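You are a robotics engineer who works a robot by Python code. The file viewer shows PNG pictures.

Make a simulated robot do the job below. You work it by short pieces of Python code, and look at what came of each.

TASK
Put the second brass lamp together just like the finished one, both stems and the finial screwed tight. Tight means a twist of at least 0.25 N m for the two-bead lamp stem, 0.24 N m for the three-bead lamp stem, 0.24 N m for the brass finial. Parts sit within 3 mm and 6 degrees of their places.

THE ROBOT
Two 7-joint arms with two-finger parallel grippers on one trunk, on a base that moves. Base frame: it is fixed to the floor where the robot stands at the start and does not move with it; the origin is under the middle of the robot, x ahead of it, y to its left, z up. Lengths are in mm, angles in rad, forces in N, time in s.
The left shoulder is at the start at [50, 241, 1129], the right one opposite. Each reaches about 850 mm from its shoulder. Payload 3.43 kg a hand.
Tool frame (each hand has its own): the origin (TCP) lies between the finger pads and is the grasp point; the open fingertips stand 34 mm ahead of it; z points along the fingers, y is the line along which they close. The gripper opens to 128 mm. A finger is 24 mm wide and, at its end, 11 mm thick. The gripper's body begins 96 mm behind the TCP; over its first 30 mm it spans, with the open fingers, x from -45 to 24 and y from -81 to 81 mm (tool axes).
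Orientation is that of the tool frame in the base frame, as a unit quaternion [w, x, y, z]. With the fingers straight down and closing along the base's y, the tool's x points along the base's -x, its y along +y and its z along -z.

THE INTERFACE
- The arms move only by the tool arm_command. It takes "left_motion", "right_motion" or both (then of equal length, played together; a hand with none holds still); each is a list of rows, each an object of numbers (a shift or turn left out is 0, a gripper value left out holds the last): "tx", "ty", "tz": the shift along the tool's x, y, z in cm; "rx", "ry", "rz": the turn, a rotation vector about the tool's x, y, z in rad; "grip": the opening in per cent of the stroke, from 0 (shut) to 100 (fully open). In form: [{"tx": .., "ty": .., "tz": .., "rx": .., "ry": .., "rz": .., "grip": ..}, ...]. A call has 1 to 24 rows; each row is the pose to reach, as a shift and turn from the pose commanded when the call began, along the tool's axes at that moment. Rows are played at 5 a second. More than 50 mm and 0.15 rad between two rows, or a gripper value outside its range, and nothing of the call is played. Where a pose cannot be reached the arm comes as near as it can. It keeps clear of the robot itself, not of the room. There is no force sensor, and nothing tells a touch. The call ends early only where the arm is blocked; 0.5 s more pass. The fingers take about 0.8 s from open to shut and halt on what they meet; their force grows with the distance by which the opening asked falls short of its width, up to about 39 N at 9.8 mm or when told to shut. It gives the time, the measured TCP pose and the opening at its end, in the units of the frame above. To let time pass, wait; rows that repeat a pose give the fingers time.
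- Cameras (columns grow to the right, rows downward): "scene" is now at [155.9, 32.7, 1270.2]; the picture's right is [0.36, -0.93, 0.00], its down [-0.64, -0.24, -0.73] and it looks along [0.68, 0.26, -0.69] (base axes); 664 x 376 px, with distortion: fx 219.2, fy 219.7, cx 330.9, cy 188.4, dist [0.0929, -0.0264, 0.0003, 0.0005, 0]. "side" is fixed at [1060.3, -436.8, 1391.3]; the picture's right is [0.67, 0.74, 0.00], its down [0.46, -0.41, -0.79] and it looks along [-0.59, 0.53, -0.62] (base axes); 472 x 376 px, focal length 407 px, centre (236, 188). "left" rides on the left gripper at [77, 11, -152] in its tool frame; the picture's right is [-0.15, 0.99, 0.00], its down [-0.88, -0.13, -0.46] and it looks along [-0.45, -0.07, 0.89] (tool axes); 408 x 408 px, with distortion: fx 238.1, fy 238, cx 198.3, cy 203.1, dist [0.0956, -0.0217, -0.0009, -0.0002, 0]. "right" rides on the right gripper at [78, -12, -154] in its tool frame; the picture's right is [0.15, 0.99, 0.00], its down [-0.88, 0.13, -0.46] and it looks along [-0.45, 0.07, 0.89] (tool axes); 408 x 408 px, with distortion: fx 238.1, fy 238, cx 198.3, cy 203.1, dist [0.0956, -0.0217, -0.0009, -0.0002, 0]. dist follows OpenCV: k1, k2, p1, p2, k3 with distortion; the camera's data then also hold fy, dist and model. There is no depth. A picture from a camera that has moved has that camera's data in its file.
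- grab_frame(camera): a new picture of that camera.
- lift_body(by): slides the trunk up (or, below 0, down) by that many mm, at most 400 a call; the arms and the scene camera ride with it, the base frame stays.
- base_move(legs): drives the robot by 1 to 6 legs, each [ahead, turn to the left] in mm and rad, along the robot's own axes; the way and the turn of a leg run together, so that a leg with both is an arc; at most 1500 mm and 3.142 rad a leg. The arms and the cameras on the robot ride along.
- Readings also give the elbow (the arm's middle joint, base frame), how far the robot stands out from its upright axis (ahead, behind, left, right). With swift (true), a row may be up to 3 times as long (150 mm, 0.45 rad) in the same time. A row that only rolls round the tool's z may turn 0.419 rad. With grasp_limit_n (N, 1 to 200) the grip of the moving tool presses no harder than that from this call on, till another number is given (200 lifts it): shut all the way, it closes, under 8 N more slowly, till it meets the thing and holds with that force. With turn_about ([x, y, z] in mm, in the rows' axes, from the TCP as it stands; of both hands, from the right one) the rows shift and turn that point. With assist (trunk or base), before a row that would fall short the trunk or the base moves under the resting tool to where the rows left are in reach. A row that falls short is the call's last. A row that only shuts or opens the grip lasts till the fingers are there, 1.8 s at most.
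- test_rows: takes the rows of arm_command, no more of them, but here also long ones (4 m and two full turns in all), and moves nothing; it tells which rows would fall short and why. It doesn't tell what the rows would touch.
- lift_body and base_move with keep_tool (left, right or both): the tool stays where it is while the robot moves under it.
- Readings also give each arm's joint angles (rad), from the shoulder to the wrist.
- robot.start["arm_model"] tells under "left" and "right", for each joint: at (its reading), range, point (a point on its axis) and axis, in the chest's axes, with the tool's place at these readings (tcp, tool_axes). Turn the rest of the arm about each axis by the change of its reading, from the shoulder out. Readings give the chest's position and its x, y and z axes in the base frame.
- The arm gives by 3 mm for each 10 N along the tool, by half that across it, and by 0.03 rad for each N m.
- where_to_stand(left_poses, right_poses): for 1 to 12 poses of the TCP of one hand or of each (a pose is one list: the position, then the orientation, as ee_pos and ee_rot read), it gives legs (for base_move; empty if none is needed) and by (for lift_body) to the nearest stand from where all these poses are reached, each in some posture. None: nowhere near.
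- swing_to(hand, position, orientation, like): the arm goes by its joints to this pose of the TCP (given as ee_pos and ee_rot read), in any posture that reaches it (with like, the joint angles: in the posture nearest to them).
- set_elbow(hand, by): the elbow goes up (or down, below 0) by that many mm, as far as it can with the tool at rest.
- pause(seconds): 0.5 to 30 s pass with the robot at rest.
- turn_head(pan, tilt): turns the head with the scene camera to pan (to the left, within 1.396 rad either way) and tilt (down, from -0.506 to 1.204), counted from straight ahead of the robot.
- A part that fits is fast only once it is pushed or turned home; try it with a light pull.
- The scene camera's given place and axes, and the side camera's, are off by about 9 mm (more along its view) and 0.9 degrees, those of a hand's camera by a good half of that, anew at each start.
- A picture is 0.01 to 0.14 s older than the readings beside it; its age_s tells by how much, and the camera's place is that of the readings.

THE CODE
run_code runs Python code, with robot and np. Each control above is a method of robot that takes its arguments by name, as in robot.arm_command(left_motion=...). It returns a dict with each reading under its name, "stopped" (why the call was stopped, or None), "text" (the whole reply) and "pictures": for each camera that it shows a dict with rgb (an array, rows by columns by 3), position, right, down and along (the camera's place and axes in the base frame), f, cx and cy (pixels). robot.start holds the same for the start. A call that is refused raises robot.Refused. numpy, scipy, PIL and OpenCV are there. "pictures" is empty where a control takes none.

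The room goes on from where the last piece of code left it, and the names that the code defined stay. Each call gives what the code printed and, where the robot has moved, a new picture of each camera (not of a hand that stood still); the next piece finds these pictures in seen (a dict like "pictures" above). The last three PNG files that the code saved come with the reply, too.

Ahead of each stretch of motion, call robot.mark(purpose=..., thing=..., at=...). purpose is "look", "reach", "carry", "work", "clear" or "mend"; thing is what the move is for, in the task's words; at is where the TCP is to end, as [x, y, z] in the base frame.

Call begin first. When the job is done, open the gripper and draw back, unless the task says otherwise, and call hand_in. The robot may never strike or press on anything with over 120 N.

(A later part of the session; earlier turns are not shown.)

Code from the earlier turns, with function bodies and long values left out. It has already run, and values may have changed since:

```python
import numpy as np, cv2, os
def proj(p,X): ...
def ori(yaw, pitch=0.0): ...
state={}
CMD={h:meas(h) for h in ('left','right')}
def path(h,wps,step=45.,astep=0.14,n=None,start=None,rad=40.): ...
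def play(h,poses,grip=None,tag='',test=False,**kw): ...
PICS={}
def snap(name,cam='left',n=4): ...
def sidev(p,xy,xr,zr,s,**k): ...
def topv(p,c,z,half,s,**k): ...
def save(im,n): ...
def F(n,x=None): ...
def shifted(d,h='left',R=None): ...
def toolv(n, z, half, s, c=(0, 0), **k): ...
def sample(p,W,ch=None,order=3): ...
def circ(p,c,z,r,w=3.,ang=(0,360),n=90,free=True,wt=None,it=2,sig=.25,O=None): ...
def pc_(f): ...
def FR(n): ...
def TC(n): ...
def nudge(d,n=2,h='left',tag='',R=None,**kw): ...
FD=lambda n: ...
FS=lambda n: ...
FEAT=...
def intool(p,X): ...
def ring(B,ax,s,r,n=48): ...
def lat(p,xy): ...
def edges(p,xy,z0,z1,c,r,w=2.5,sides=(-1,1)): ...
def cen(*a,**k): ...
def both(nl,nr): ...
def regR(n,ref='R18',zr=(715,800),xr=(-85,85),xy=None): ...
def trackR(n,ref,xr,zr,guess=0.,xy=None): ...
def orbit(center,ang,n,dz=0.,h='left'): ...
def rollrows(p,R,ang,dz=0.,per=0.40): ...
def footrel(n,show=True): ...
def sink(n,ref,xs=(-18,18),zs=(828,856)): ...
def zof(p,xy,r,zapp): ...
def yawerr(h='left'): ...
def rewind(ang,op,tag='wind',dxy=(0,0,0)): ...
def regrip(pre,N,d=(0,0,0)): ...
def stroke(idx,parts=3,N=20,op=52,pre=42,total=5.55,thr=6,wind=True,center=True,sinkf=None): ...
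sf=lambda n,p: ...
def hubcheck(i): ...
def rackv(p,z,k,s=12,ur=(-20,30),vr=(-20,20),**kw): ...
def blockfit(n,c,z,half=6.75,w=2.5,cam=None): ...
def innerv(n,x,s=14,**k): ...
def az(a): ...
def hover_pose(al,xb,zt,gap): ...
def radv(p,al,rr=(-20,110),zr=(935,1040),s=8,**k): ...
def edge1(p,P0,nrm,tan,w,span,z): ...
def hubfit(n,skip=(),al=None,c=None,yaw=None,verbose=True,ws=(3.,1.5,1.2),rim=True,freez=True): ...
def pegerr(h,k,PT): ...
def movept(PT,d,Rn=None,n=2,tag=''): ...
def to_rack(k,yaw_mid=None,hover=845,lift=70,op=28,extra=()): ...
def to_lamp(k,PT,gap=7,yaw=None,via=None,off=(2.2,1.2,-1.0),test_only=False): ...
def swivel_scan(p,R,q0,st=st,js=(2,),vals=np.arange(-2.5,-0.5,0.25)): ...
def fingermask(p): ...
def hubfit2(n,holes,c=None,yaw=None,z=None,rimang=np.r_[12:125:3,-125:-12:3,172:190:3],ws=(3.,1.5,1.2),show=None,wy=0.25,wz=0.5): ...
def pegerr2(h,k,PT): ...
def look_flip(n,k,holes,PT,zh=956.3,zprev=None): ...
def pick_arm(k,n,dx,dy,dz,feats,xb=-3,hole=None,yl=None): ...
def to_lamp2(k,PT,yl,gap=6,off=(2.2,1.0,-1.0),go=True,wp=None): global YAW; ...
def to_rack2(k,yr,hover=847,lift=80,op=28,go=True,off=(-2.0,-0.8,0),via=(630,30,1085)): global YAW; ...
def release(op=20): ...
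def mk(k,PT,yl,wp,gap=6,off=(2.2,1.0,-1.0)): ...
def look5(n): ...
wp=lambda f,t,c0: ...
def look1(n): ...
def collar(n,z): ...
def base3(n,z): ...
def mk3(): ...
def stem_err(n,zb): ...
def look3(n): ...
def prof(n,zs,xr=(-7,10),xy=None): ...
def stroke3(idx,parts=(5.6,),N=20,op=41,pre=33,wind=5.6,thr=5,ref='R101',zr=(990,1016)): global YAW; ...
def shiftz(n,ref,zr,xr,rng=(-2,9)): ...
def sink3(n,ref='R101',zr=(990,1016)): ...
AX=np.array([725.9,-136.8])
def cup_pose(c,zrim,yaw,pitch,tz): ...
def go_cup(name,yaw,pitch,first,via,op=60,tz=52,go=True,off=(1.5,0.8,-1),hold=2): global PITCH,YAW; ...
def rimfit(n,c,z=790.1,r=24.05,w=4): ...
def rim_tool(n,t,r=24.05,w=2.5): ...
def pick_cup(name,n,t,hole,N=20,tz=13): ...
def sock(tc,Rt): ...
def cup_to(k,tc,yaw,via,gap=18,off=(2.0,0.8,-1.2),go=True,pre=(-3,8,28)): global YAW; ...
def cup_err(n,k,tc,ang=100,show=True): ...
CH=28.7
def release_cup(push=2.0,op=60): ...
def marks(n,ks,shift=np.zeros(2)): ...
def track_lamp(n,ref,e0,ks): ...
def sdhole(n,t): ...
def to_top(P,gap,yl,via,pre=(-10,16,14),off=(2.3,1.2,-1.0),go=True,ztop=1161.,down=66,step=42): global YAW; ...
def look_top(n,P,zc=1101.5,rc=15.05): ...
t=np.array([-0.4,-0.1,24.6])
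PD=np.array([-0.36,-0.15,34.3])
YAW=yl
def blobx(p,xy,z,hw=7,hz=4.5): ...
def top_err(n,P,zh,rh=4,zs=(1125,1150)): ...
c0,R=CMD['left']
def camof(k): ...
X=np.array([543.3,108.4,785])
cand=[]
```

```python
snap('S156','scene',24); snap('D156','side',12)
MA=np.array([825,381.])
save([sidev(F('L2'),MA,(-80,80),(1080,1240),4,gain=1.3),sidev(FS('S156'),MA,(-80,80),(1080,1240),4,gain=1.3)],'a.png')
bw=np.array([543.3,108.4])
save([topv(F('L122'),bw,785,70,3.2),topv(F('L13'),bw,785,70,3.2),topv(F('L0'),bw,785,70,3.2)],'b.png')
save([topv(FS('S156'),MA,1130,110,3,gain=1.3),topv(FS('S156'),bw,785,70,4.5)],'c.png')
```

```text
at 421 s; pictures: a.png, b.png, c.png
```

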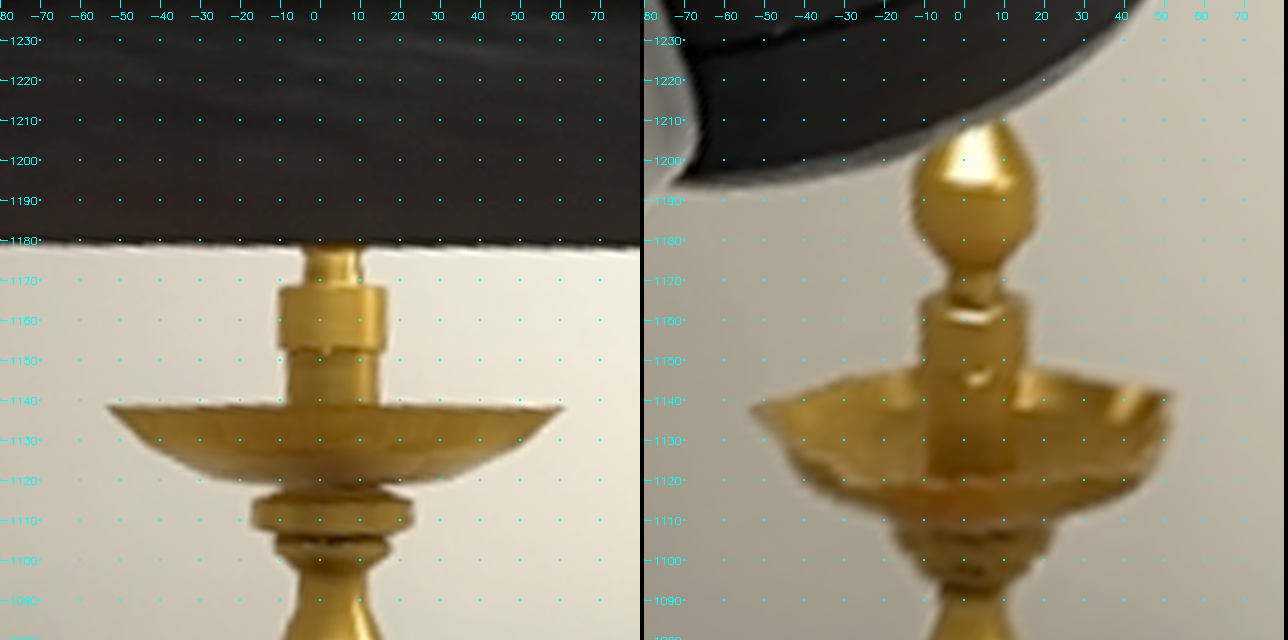

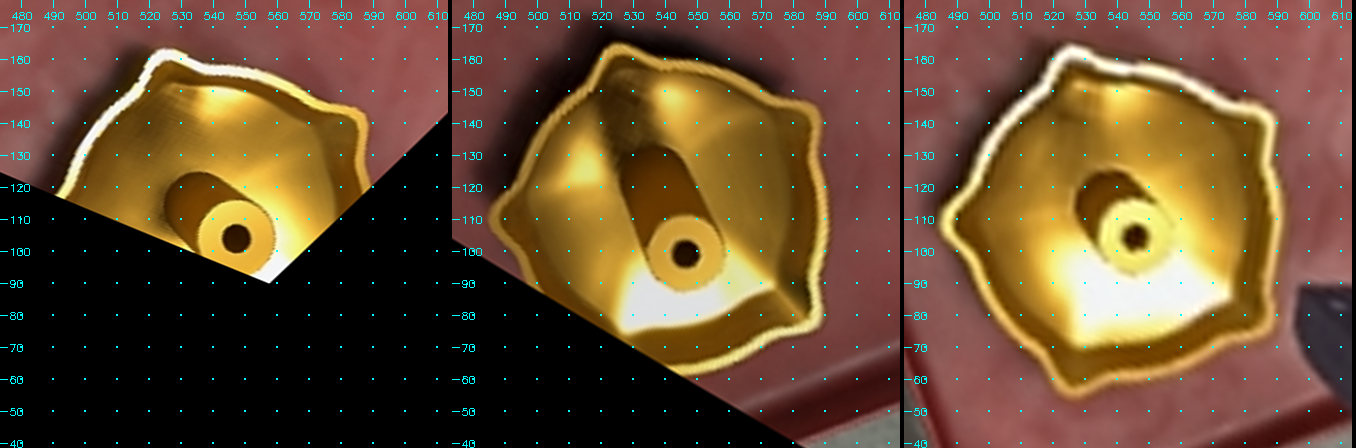

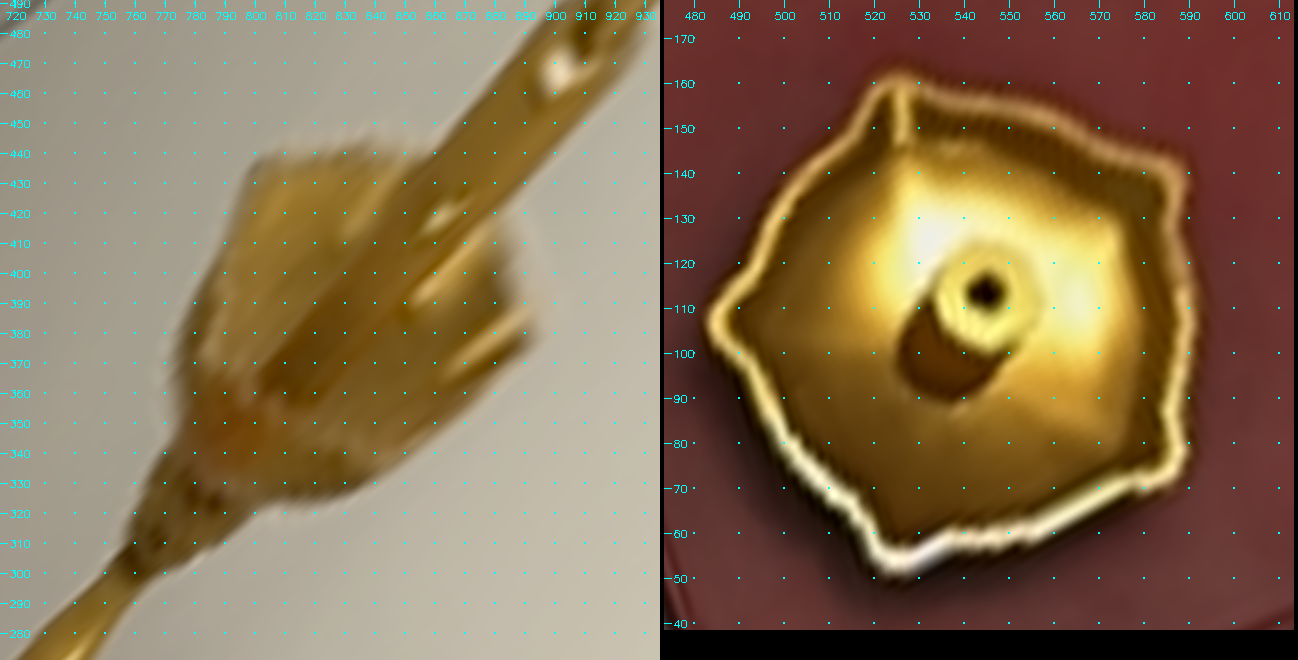

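```python
A_=[];b_=[]
for n in ['L122','L13','L0','L10']:
    p=F(n)
    f=circ(p,(541,108.5),798,11.6,4,free=False); f=circ(p,f['c'],798,4.2,2,wt=(-1,-1,0),free=True); print(n,pc_(f))
    d=np.r_[f['c'],798]-p['position']; d/=np.linalg.norm(d); M=np.eye(3)-np.outer(d,d); A_.append(M); b_.append(M@p['position'])
print(np.linalg.solve(sum(A_),sum(b_)))
print('L2 cam az from model',np.degrees(np.arctan2(*(F('L2')['position'][:2]-MA)[::-1])),np.linalg.norm(F('L2')['position'][:2]-MA))
def spouts(p,c,z,rs=np.linspace(40,62,89)):
    A=np.radians(np.arange(0,360,2.)); U=np.c_[np.cos(A),np.sin(A)]
    XY=np.array(c[:2])+U[:,None,:]*rs[None,:,None]
    V,ok=sample(p,np.concatenate([XY,np.full(XY.shape[:2]+(1,),z)],-1))
    g=(V[...,1]-V[...,2]); G=-np.gradient(g,axis=1); r=rs[G.argmax(1)]
    h=np.sum((r-r.mean())*np.exp(5j*A)); return np.degrees(np.angle(h))/5%72, r.max(), r.min()
print(spouts(F('L0'),(541,108.5),785),spouts(FS('S156'),(540.5,107),785))
for k in range(6):
    q=FEAT['q%d'%k]; print(k,np.degrees(np.arctan2(q[1]-AX[1],q[0]-AX[0]))%360,q[2])
```

```text
L122 (541.65, 108.50) z 798.0 r 4.27 n 90/90 rms 0.06
L13 (541.82, 109.68) z 798.0 r 4.15 n 90/90 rms 0.10
L0 (542.21, 108.49) z 798.0 r 3.98 n 90/90 rms 0.18
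L10 (543.61, 109.98) z 798.0 r 3.75 n 55/90 rms 0.18
[542.63 107.89 795.68]
L2 cam az from model -161.44484932489794 340.9427444861525
(np.float64(36.56998070051516), np.float64(58.5), np.float64(44.0)) (np.float64(38.66648529884404), np.float64(59.0), np.float64(40.0))
0 327.3052262846729 1007.8
1 26.6920437789118 958.6
2 86.29979318637248 1007.8
3 146.33004037009636 958.6
4 206.33171298647486 1007.8
5 266.6474733613949 958.6
at 421 s; pictures: none, as the robot has not moved
```

```python
bw=np.array([542.0,108.7])
c0,R=CMD['left']; y0=YAW; yl=2.597; f=lambda s: ori(y0+(yl-y0)*s)
a=(c0+[0,0,4.5],R)
hov=np.r_[bw,845]+[2.0,1.2,0]
way=path('left',[(a[0]+[0,0,18],R),(a[0]+[-45,42,24],f(.1)),([625,15,1085],f(.5)),([570,85,960],f(.85)),(hov+[3,-3,40],f(1)),(hov+[0,0,6],f(1))],start=a,step=44,rad=30)+[(hov,f(1))]
ps=[a,a,a]+way
r=play('left',ps+[(hov-[0,0,32],f(1))],test=True); assert 'every row' in r['text']
for p_,R_ in ps: print(np.round(p_),end=' ')
robot.mark(purpose='clear',thing='small scalloped disc',at=list(a[0]+[-45,42,24]))
play('left',[a,a],grip=[50,50],tag='release')
robot.mark(purpose='reach',thing='five-spout bowl',at=[*bw,814])
play('left',way,grip=[50]*4+list(np.linspace(49,36,len(way)-4)),tag='to bowl'); YAW=yl
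snap('L157'); snap('D157','side')
p=F('L157'); f_=circ(p,bw,797,11.6,4,free=False); f_=circ(p,f_['c'],797,11.6,1.5); print(pc_(f_)); f_=circ(p,f_['c'],797,4.2,1.5); print(pc_(f_)); print(p['tcp'],intool(p,[*f_['c'],797]))
print(spouts(p,f_['c'],785))
save([topv(p,bw,797,65,4.5),sidev(FD('D157'),AX,(-40,40),(1070,1170),6)],'a.png')
```

```text
18 every row is in reach
[ 728. -135. 1140.] [ 728. -135. 1140.] [ 728. -135. 1140.] [ 720. -128. 1159.] [ 690. -100. 1163.] [ 670.  -70. 1147.] [ 654.  -39. 1125.] [ 638.   -9. 1103.] [ 622.   19. 1078.] [ 607.   37. 1045.] [ 593.   56. 1012.] [578.  75. 979.] [565.  90. 944.] [553. 101. 906.] [545. 108. 867.] [544. 110. 851.] [544. 110. 845.] [221] left t 421.6 pos [ 725.5 -137.  1140.7] err [-2.27 -1.6   0.7 ] rot err(base,mrad) [-3.3  -3.02 -4.91] open 50.3 q [2.025, 0.216, -1.667, 1.258, -1.15, 1.707, 0.349] chest [232.8, -159.8, 1192.8]
[222] left t 425.0 pos [541.9 109.5 845.6] err [-2.1 -0.4  0.6] rot err(base,mrad) [ 0.85 -4.39 -4.04] open 36.0 q [1.607, 1.234, -2.086, 2.334, -1.909, 1.222, 0.642] chest [233.1, -159.0, 1195.6]
(541.95, 107.10) z 797.0 r 11.39 n 84/90 rms 0.27
(541.77, 107.01) z 797.0 r 4.08 n 90/90 rms 0.13
[541.9 109.5 845.6] [ 1.1   2.27 48.6 ]
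(np.float64(32.6310603186864), np.float64(62.0), np.float64(40.0))
at 425 s; pictures: scene, left, side, a.png
```

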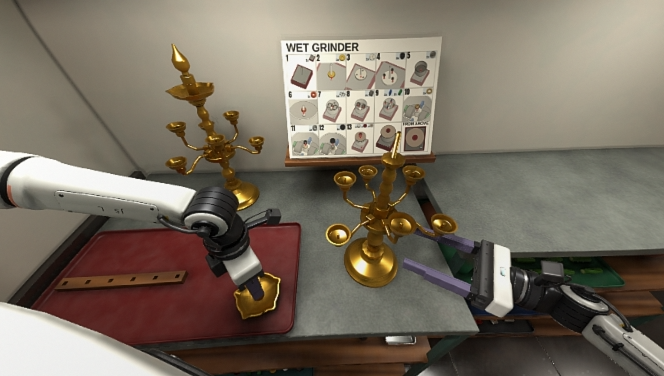

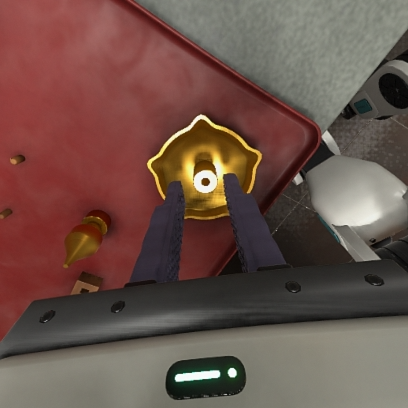

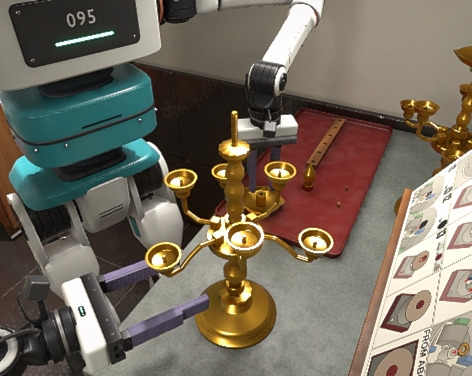

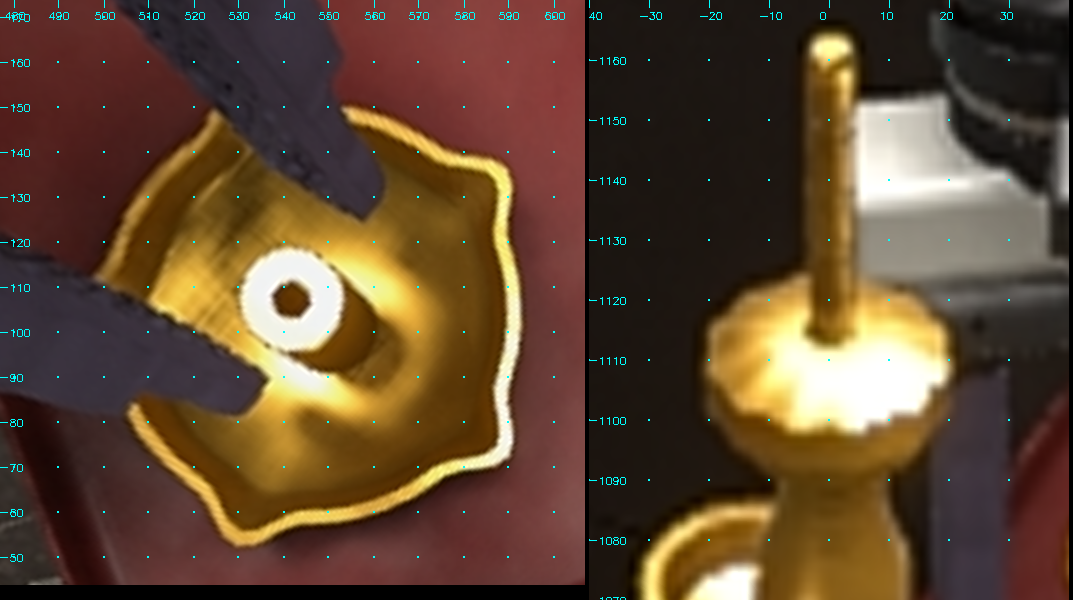

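```python
c0,R=CMD['left']
play('left',[(c0+[0.2,-1.8,-14],R),(c0+[0.2,-2.2,-27],R),(c0+[0.2,-2.2,-31],R)],tag='down')
snap('L158')
p=F('L158'); f_=circ(p,(541.9,107),797,11.5,3,free=False); f_=circ(p,f_['c'],797,11.5,1.5); print(pc_(f_)); f_=circ(p,f_['c'],797,4.2,1.5); print(pc_(f_)); print(p['tcp'],intool(p,[*f_['c'],797]))
save(toolv('L158',17,65,6),'a.png')
```

```text
[223] left t 426.0 pos [542.3 107.  814.5] err [-1.9 -0.7  0.5] rot err(base,mrad) [ 1.39 -2.46 -4.04] open 36.0 q [1.52, 1.185, -2.11, 2.285, -1.997, 1.154, 0.681] chest [233.1, -159.0, 1195.6]
(543.16, 107.59) z 797.0 r 11.48 n 62/90 rms 0.24
(543.08, 107.67) z 797.0 r 4.27 n 90/90 rms 0.07
[542.3 107.  814.5] [ 0.29 -0.94 17.5 ]
at 426 s; pictures: scene, left, side, a.png
```

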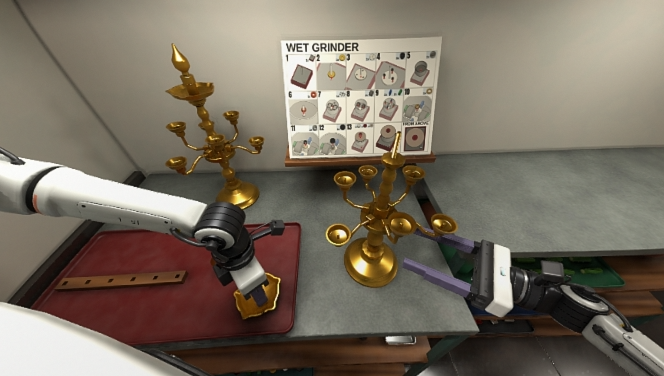

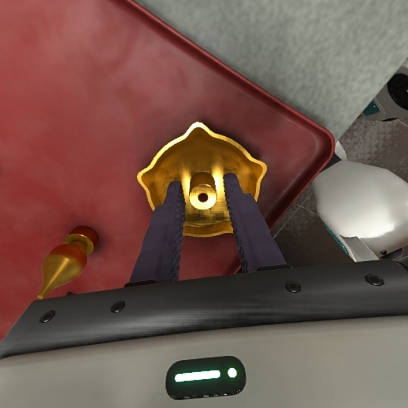

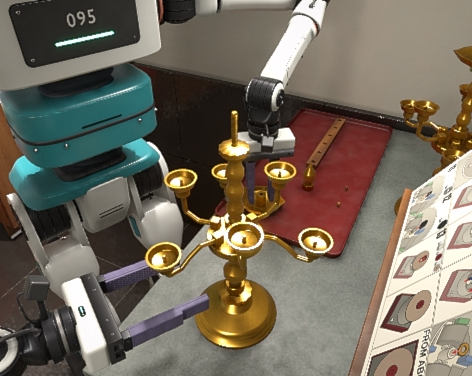

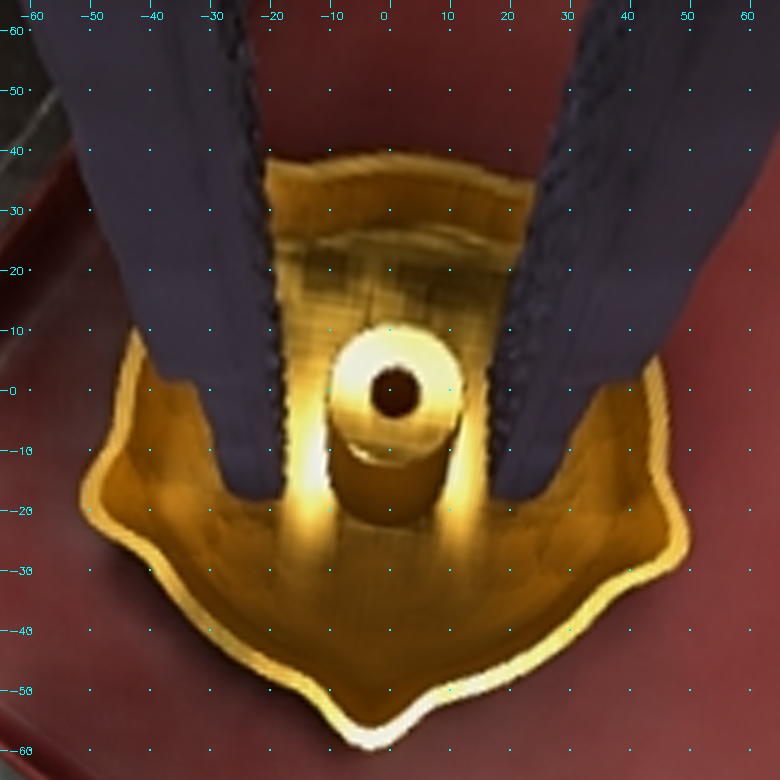

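```python
a=shifted([0.3,0.3,0])
play('left',[a,a,a,a],grip=[25,0,0,0],tag='grip',grasp_limit_n=200)
snap('L159'); tb=np.array([0.3,0,17.0]); sdhole('L159',tb)
robot.mark(purpose='carry',thing='five-spout bowl',at=[*AX,1167])
c0,R=CMD['left']
play('left',[(c0+[0,0,z],R) for z in (4,13,24,30)],tag='lift')
snap('L160'); sdhole('L160',tb); snap('R160','right',8)
save([toolv('L159',17,65,4.5),toolv('L160',17,65,4.5)],'a.png')
save(sidev(FR('R160'),bw,(-70,70),(740,860),6,gain=1.4),'b.png')
```

```text
[224] left t 427.6 pos [541.1 107.6 813.2] err [-3.4 -0.4 -0.8] rot err(base,mrad) [ 0.85 -4.39 -4.04] open 23.3 q [1.522, 1.187, -2.107, 2.285, -1.993, 1.155, 0.677] chest [233.1, -159.0, 1195.6]
L159 hole (1.13, -0.08) z 17.0 r 4.21 n 90/90 rms 0.11
[225] left t 428.7 pos [542.  106.8 844.5] err [-2.5 -1.2  0.5] rot err(base,mrad) [ 0.85 -4.39 -4.04] open 23.3 q [1.58, 1.223, -2.063, 2.332, -1.918, 1.225, 0.653] chest [233.2, -158.9, 1195.6]
L160 hole (1.11, -0.10) z 17.0 r 4.19 n 90/90 rms 0.12
at 429 s; pictures: scene, left, side, a.png, b.png
```

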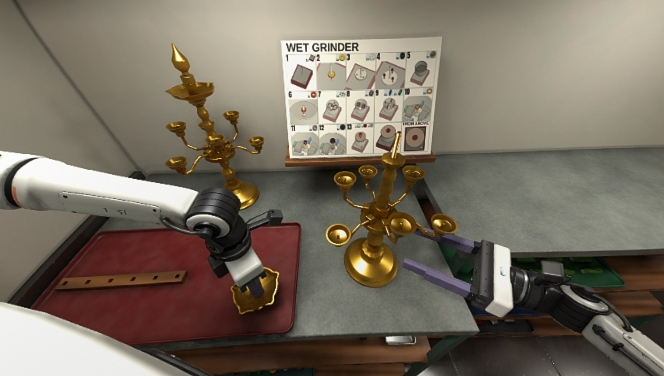

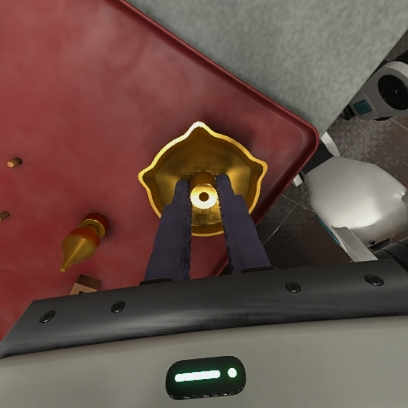

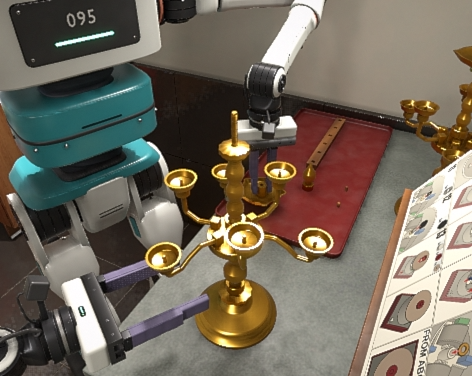

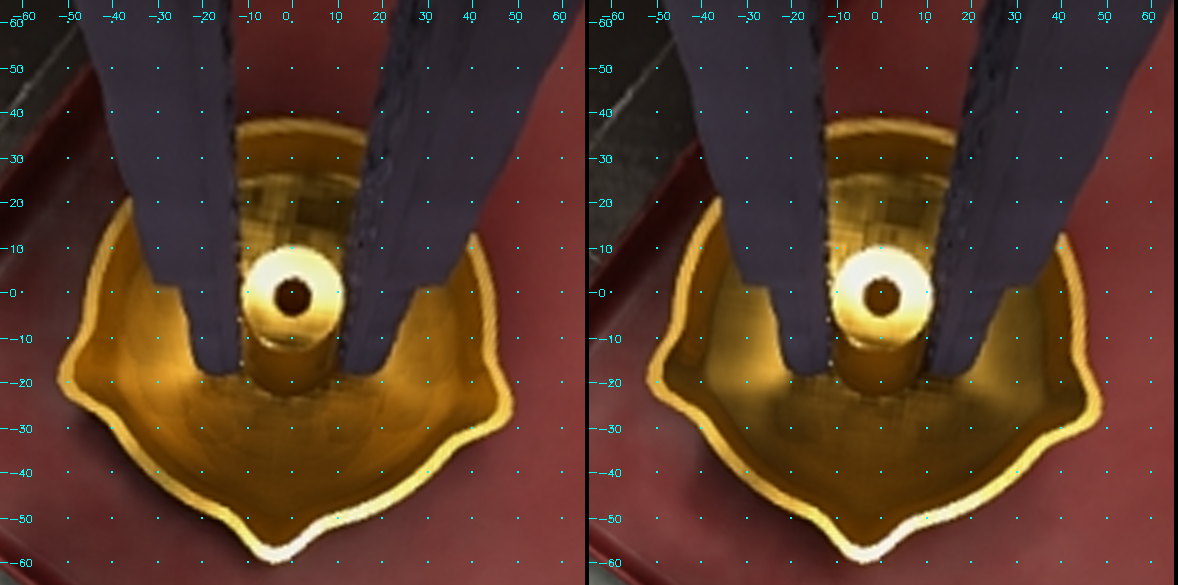

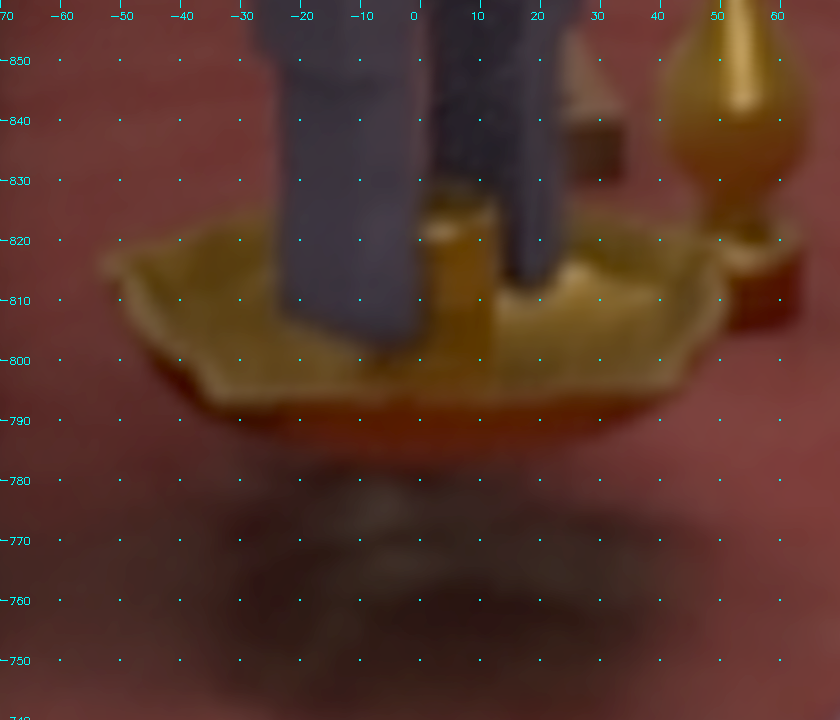

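```python
PB=np.array([1.5,-0.1,49.5])
y0=YAW; yl=2.41; f=lambda s: ori(y0+(yl-y0)*s); R=f(1); c0=CMD['left'][0]
tgt=np.r_[AX,1164.5+7.5]-R@PB+np.array([1.8,1.6,0.])
ps=path('left',[(c0+[6,-6,60],f(0.05)),([600,50,1080],f(.5)),([655,-35,1205],f(.8)),([692,-88,1234],f(.95)),(tgt+[-8,11,11],f(1)),(tgt+[0,0,4],R)],step=42,rad=30,astep=0.148)+[(tgt,R)]
for p_,R_ in ps: print(np.round(p_),'bottom z %.0f r %.0f  d q3 %.0f q2 %.0f'%(p_[2]-PB[2],np.linalg.norm(p_[:2]-AX),np.linalg.norm(p_[:2]-FEAT['q3'][:2]),np.linalg.norm(p_[:2]-FEAT['q2'][:2])))
r=play('left',ps+[(tgt-[0,0,56],R)],test=True); assert 'every row' in r['text'] and len(ps)<=24
play('left',ps,tag='over top stud'); YAW=yl
snap('L161'); snap('D161','side',10); snap('S161','scene',12); sdhole('L161',tb)
save([sidev(FD('D161'),AX,(-60,60),(1095,1235),6),sidev(FS('S161'),AX,(-60,60),(1095,1235),6,gain=1.3)],'a.png')
```

```text
[547. 106. 869.] bottom z 819 r 301  d q3 193 q2 242
[552. 100. 909.] bottom z 860 r 294  d q3 186 q2 235
[563.  89. 948.] bottom z 899 r 278  d q3 171 q2 219
[574.  78. 986.] bottom z 937 r 263  d q3 157 q2 204
[ 585.   66. 1025.] bottom z 975 r 247  d q3 143 q2 188
[ 595.   55. 1063.] bottom z 1014 r 232  d q3 129 q2 173
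[ 608.   37. 1099.] bottom z 1049 r 210  d q3 109 q2 152
[ 622.   15. 1131.] bottom z 1081 r 184  d q3 86 q2 128
[ 637.   -7. 1163.] bottom z 1114 r 158  d q3 65 q2 105
[ 651.  -28. 1195.] bottom z 1146 r 132  d q3 49 q2 84
[ 671.  -57. 1217.] bottom z 1168 r 97  d q3 46 q2 61
[ 693.  -89. 1233.] bottom z 1183 r 58  d q3 69 q2 54
[ 717. -122. 1231.] bottom z 1182 r 17  d q3 105 q2 72
[ 727. -134. 1226.] bottom z 1176 r 3  d q3 119 q2 83
[ 727. -134. 1222.] bottom z 1172 r 3  d q3 119 q2 83
16 every row is in reach
[226] left t 432.1 pos [ 724.5 -137.3 1223.3] err [-2.02 -3.03  1.8 ] rot err(base,mrad) [2.58 1.15 1.41] open 23.3 q [2.173, 0.122, -1.682, 1.014, -1.037, 1.854, 0.239] chest [233.3, -159.7, 1192.6]
L161 hole (3.35, 0.11) z 17.0 r 4.05 n 90/90 rms 0.09
at 432 s; pictures: scene, left, side, a.png
```

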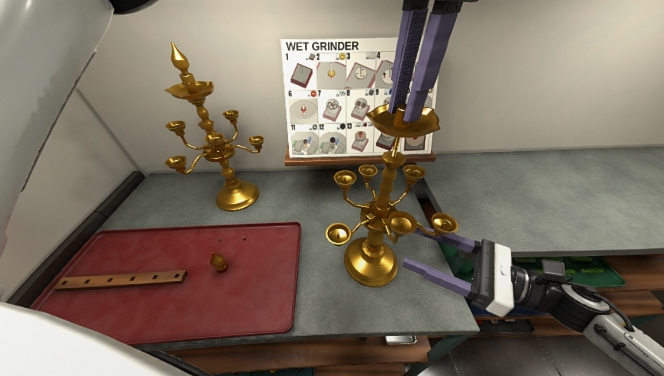

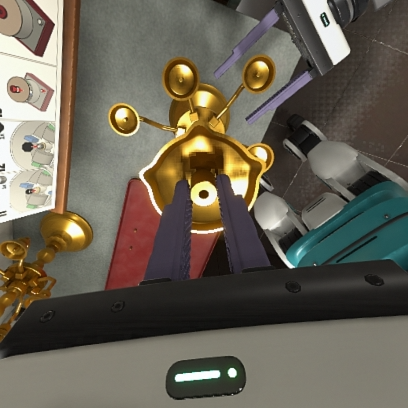

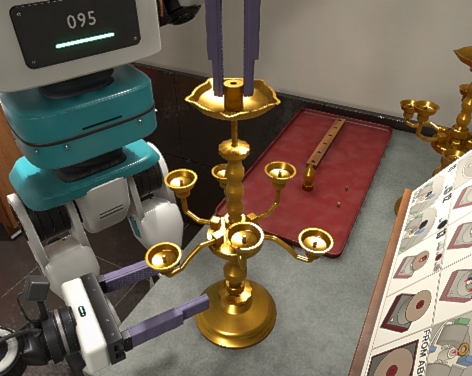

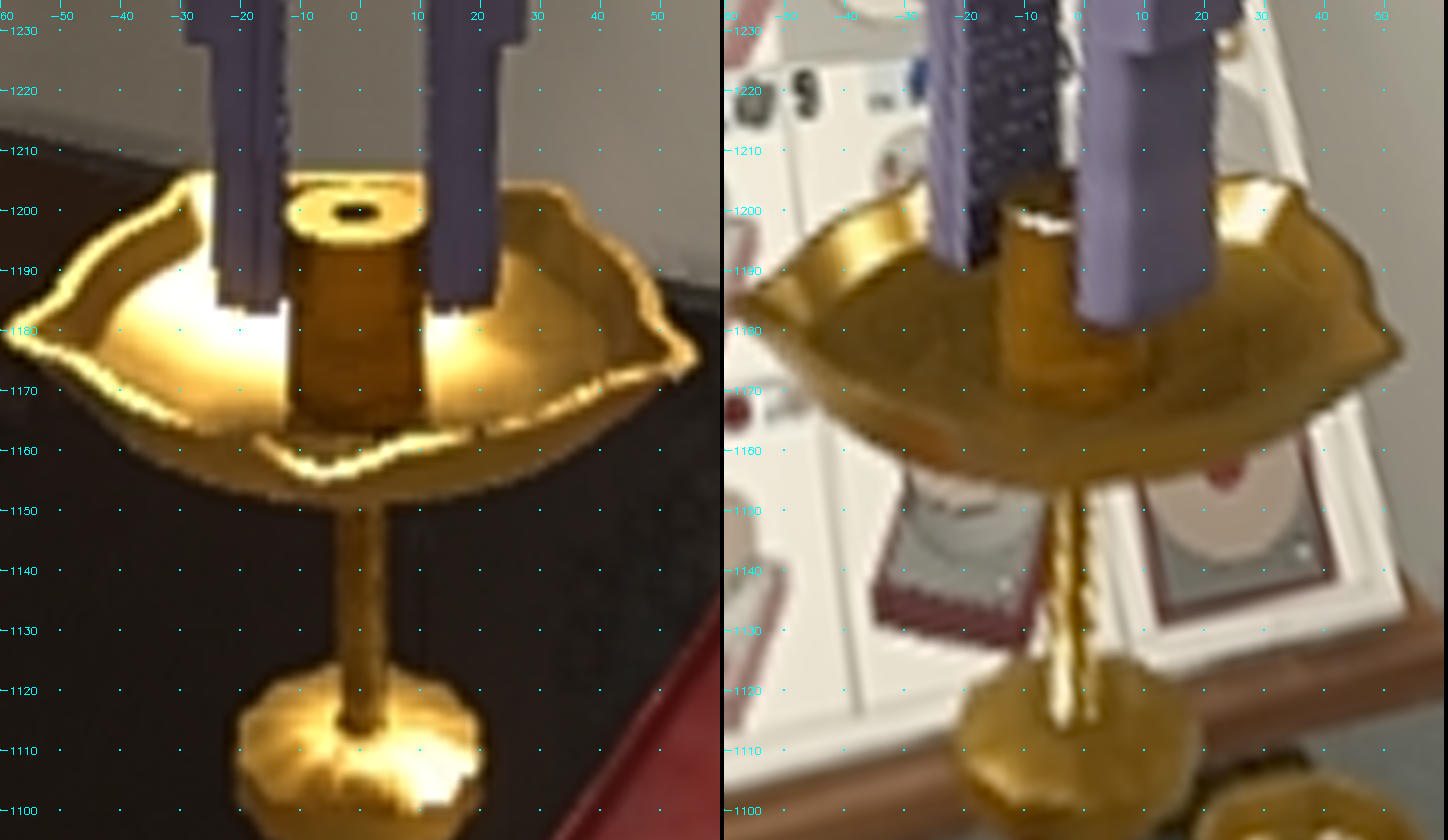

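```python
def rimpts(n,z,c,sect):
    p=TC(n); out=[]
    rs=np.linspace(40,63,185)
    for a in sect:
        u=np.array([np.cos(np.radians(a)),np.sin(np.radians(a))]); XY=np.array(c)+u*rs[:,None]
        V,ok=sample(p,np.c_[XY,np.full(len(rs),z)][None]); g=V[0,:,1]; k=g.argmax(); w=np.clip(g-0.85*g.max(),0,None)*(np.abs(rs-rs[k])<2.5); out.append(w@rs/w.sum())
    return np.array(out)
for dz in (4.,5.):
    save([toolv('L160',29,65,5.5),toolv('L161',29+dz,65,5.5)],'a.png' if dz==4 else 'b.png')
for z in (20,21,22,23):
    f_=circ(TC('L161'),(1.3,0),z,4.2,2); g_2=circ(TC('L161'),f_['c'],z,11.5,1.5,ang=[(-40,40),(140,220)]); print(pc_(f_),pc_(g_2))
for z in (16,17):
    f_=circ(TC('L160'),(1.3,0),z,4.2,2); g_2=circ(TC('L160'),f_['c'],z,11.5,1.5,ang=[(-40,40),(140,220)]); print(pc_(f_),pc_(g_2))
```

```text
(1.95, -0.02) z 20.0 r 4.11 n 90/90 rms 0.09 (2.07, 0.24) z 20.0 r 11.26 n 37/40 rms 0.20
(1.48, -0.06) z 21.0 r 4.14 n 90/90 rms 0.09 (1.61, 0.20) z 21.0 r 11.32 n 37/40 rms 0.20
(1.01, -0.10) z 22.0 r 4.16 n 90/90 rms 0.10 (1.14, 0.15) z 22.0 r 11.38 n 37/40 rms 0.21
(0.54, -0.14) z 23.0 r 4.18 n 90/90 rms 0.10 (0.67, 0.11) z 23.0 r 11.44 n 37/40 rms 0.21
(1.59, -0.05) z 16.0 r 4.16 n 90/90 rms 0.12 (1.52, -0.05) z 16.0 r 11.29 n 28/40 rms 0.19
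(1.11, -0.10) z 17.0 r 4.19 n 90/90 rms 0.12 (1.04, -0.10) z 17.0 r 11.35 n 28/40 rms 0.19
at 432 s; pictures: a.png, b.png
```

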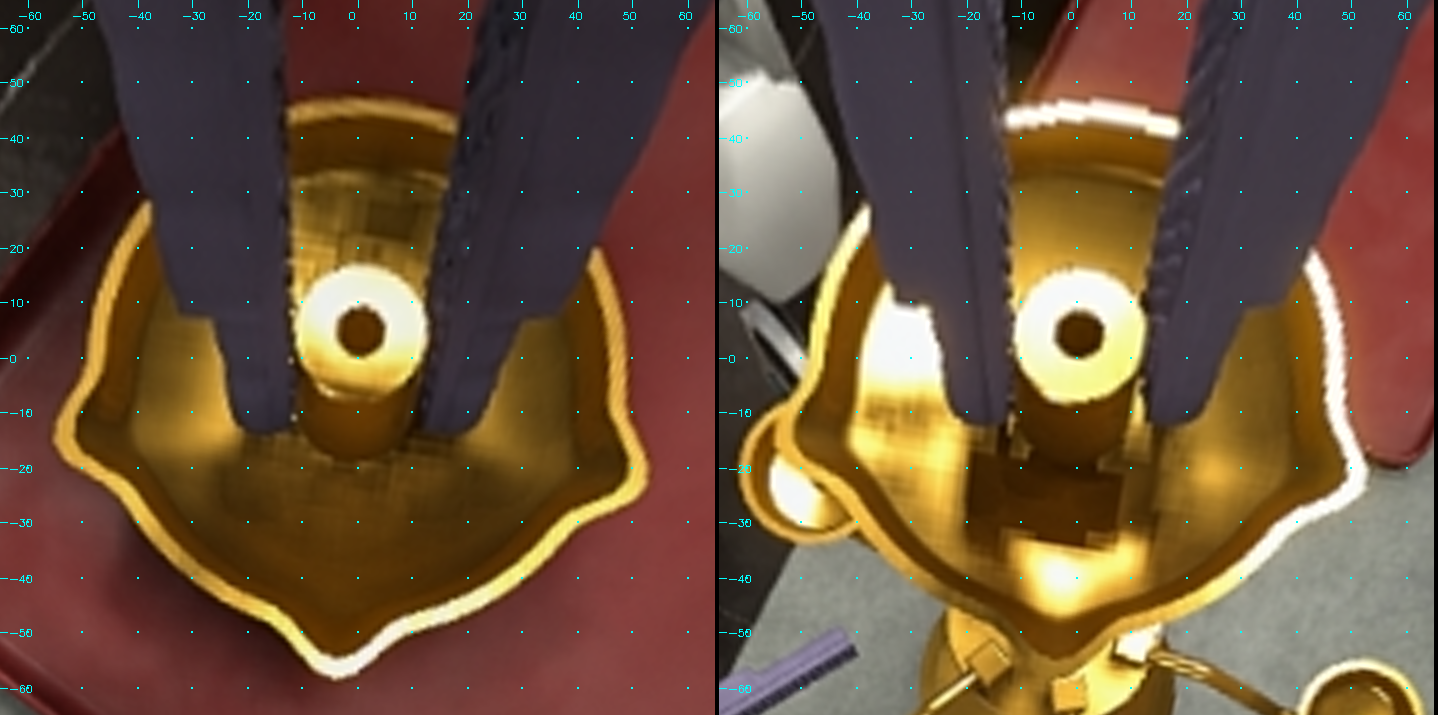

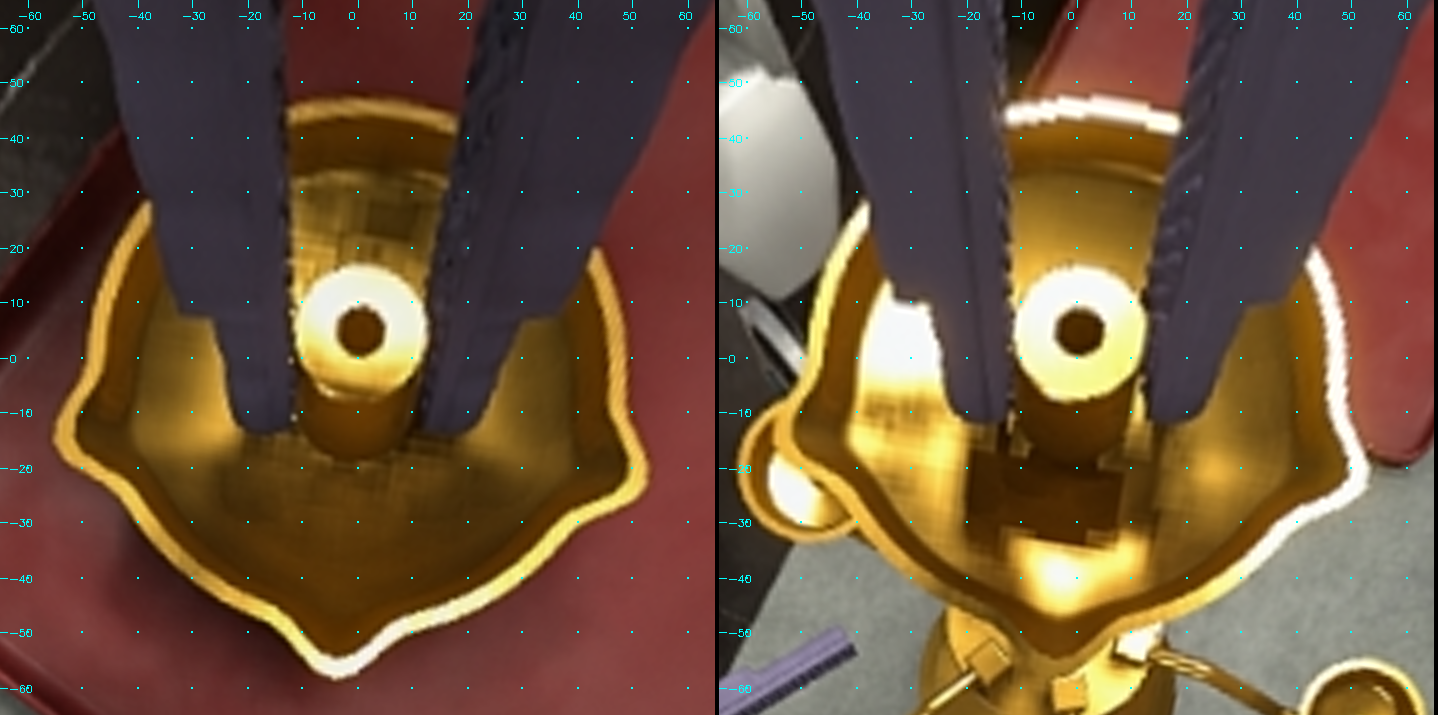

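```python
PB=np.array([1.25,-0.05,54.8]); tb=np.array([1.2,0,21.5])
import io,contextlib
def cupsrel(n,P):
    with contextlib.redirect_stdout(io.StringIO()):
        m=marks(n,[(0,'cup'),(1,'cup'),(5,'cup')])
    p=F(n); d=(p['Rt']@P)[:2]
    return np.array([m[k][:2]-d for k in (0,1,5)])
for n,P in [('L153',PD),('L154',PD),('L155',PD),('L156',PD),('L161',PB)]:
    c=cupsrel(n,P); print(n,c.ravel().round(2),'mean',c.mean(0).round(2),'foot',(footrel(n,False)-(F(n)['Rt']@P)[:2]).round(2))
def bowl_side(n,zt):
    q=FD('D%d'%n); s=FS('S%d'%n)
    print('side stud',cen(q,AX,1128,1145,0,3.8,2.5),'hole',cen(q,AX,zt-.5,zt+.5,-.3,4,2.5),'boss',cen(q,AX,zt-28,zt-19,-.3,11.6,2.5),'fingers',cen(q,AX,zt+8,zt+20,-.3,11.7,2.5))
    print('scene boss left',edges(s,AX,zt-22,zt-10,-2.3,11.6,2.5,sides=(-1,)),'boss',edges(s,AX,zt-26,zt-21,-2.3,11.6,2.5),'stud',cen(s,AX,1128,1145,-2.3,3,2.5),'disc',cen(s,AX,1108,1113,-2,20,2.5))
bowl_side(161,1199.7)
```

```text
L153 [  74.03  -48.22  107.39   51.1    -6.96 -120.31] mean [ 58.15 -39.14] foot [-0.77 -1.  ]
L154 [  73.13  -49.18  107.59   51.62  -10.79 -121.83] mean [ 56.64 -39.79] foot [ 1.18 -1.48]
L155 [  73.08  -47.92  109.38   52.03   -5.66 -121.39] mean [ 58.93 -39.09] foot [ 1.09 -0.21]
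L156 [  73.13  -45.6   108.6    52.25   -8.28 -121.15] mean [ 57.82 -38.16] foot [ 1.94 -2.02]
L161 [  72.44  -47.14  107.63   52.85   -6.18 -120.34] mean [ 57.96 -38.21] foot [-0.31  0.84]
side stud (0.06, 4.06) hole (-0.56, 3.85) boss (-0.71, 11.4) fingers (-0.47, 11.52)
scene boss left [-14.08] boss [-13.69  10.63] stud (-1.95, 2.17) disc (-0.5, 20.19)
at 432 s; pictures: none, as the robot has not moved
```

```python
def cuprel(n,P,ks=(0,1,5),show=False):
    p=F(n); X=p['tcp']+p['Rt']@P; out=[]
    for k in ks:
        q=FEAT['q%d'%k]; z=q[2]+CH
        f=circ(p,q[:2],z,24.3,4,wt=(0.5,0,-1),free=False); f=circ(p,f['c'],z,24.3,2,wt=(0.5,0,-1),free=True)
        if show: print(n,k,pc_(f))
        out.append(f['c']-X[:2])
    return np.array(out)
for n,P in [('L153',PD),('L154',PD),('L155',PD),('L156',PD),('L161',PB)]:
    c=cuprel(n,P,show=True); print(n,c.ravel().round(2),'mean',c.mean(0).round(2))
save([topv(F(n),FEAT['q0'],FEAT['q0'][2]+CH,35,6) for n in ('L155','L161')],'a.png')
save([sidev(FS('S155'),AX,(-40,40),(1120,1230),7,gain=1.3),sidev(FS('S161'),AX,(-40,40),(1120,1230),7,gain=1.3)],'b.png')
```

```text
L153 0 (797.04, -184.08) z 1036.5 r 24.37 n 66/90 rms 0.18
L153 1 (833.65, -84.28) z 987.3 r 23.43 n 56/90 rms 0.26
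L153 5 (716.36, -257.09) z 987.3 r 24.01 n 86/90 rms 0.16
L153 [  70.93  -48.53  107.53   51.27   -9.75 -121.55] mean [ 56.24 -39.6 ]
L154 0 (796.94, -184.82) z 1036.5 r 24.21 n 67/90 rms 0.14
L154 1 (833.24, -84.77) z 987.3 r 23.49 n 49/90 rms 0.26
L154 5 (716.03, -257.77) z 987.3 r 24.02 n 86/90 rms 0.17
L154 [  72.94  -49.04  109.24   51.02   -7.97 -121.98] mean [ 58.07 -40.  ]
L155 0 (797.91, -184.36) z 1036.5 r 24.24 n 64/90 rms 0.13
L155 1 (835.31, -84.33) z 987.3 r 23.30 n 51/90 rms 0.26
L155 5 (717.05, -257.38) z 987.3 r 24.04 n 86/90 rms 0.14
L155 [  72.83  -47.84  110.23   52.19   -8.04 -120.86] mean [ 58.34 -38.83]
L156 0 (798.50, -184.74) z 1036.5 r 24.10 n 68/90 rms 0.13
L156 1 (834.66, -84.39) z 987.3 r 23.22 n 51/90 rms 0.27
L156 5 (717.21, -257.89) z 987.3 r 23.98 n 86/90 rms 0.13
L156 [  73.03  -47.96  109.18   52.38   -8.27 -121.11] mean [ 57.98 -38.9 ]
L161 0 (797.69, -184.94) z 1036.5 r 24.13 n 70/90 rms 0.17
L161 1 (833.39, -80.39) z 987.3 r 23.99 n 49/90 rms 0.35
L161 5 (717.05, -257.80) z 987.3 r 24.00 n 86/90 rms 0.19
L161 [  72.23  -46.95  107.94   57.6    -8.41 -119.81] mean [ 57.25 -36.39]
at 432 s; pictures: a.png, b.png
```

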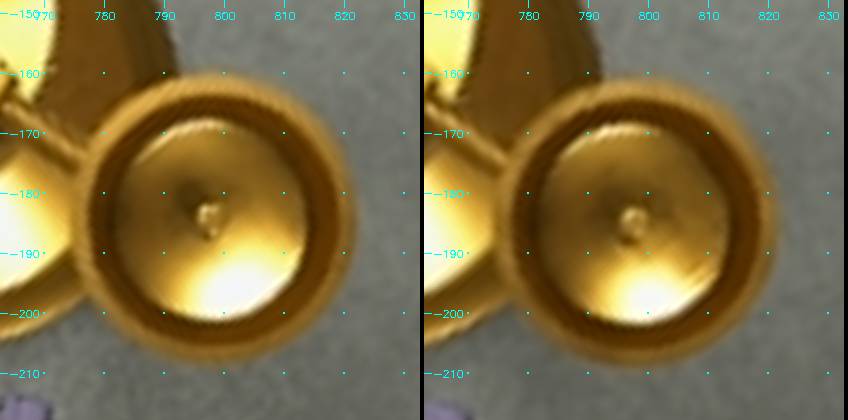

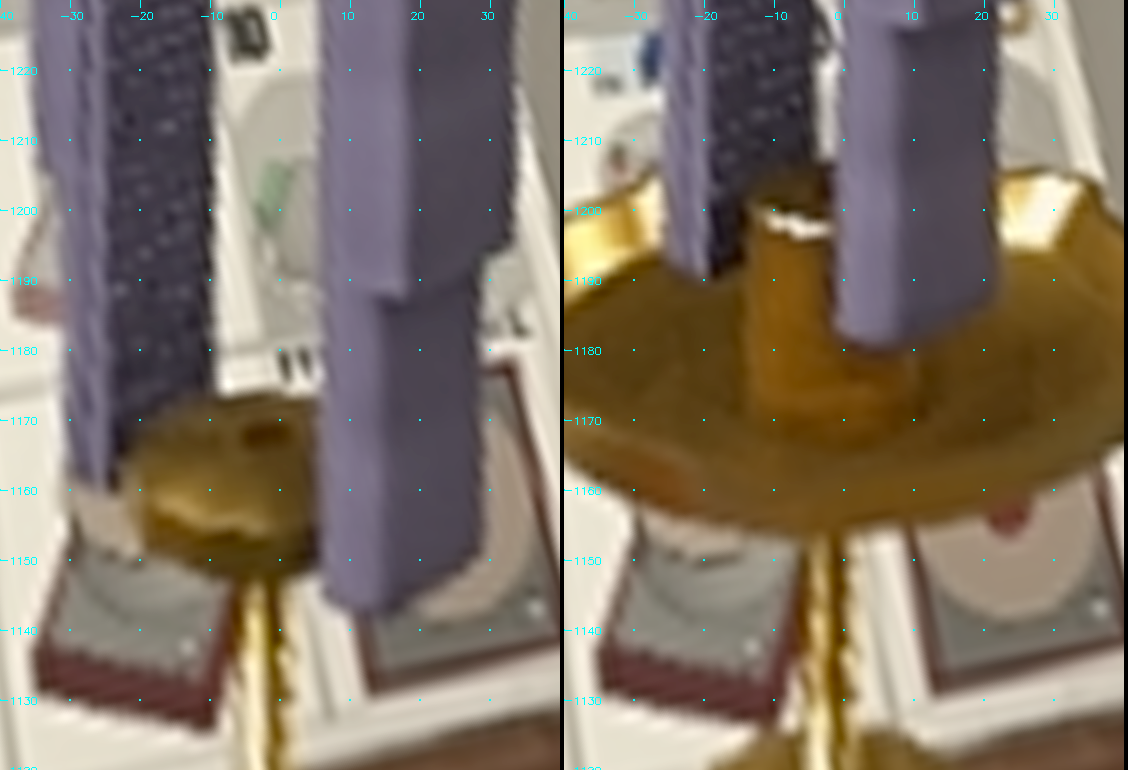

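```python
PB=np.array([0.95,-0.05,54.8])
nudge([0,0.5,-1.2],tag='align')
def bowl_look(n):
    snap('L%d'%n); snap('D%d'%n,'side',8); snap('S%d'%n,'scene',8); sdhole('L%d'%n,tb)
    c=cuprel('L%d'%n,PB,ks=(0,5)); e=np.array([[72.85,-48.15],[-8.05,-121.2]])-c; print('e by cups',e.round(2).tolist())
    zt=state['left_ee_pos'][2]-23.6; bowl_side(n,zt)
    save([sidev(FD('D%d'%n),AX,(-60,60),(1095,1235),6),sidev(FS('S%d'%n),AX,(-60,60),(1095,1235),6,gain=1.3)],'a.png')
bowl_look(162)
```

```text
[227] left t 432.7 pos [ 724.8 -136.1 1221.6] err [-1.72 -2.33  1.3 ] rot err(base,mrad) [ 0.72  1.87 -0.46] open 23.3 q [2.169, 0.127, -1.682, 1.025, -1.038, 1.85, 0.241] chest [233.4, -159.7, 1192.6]
L162 hole (1.25, -0.08) z 21.5 r 4.13 n 90/90 rms 0.10
e by cups [[0.39, 0.47], [0.33, 0.39]]
side stud (0.07, 4.09) hole (0.55, 4.01) boss (0.45, 11.4) fingers (0.18, 11.49)
scene boss left [-15.08] boss [-14.88   8.82] stud (-1.93, 2.27) disc (-0.76, 20.29)
at 433 s; pictures: scene, side, a.png
```

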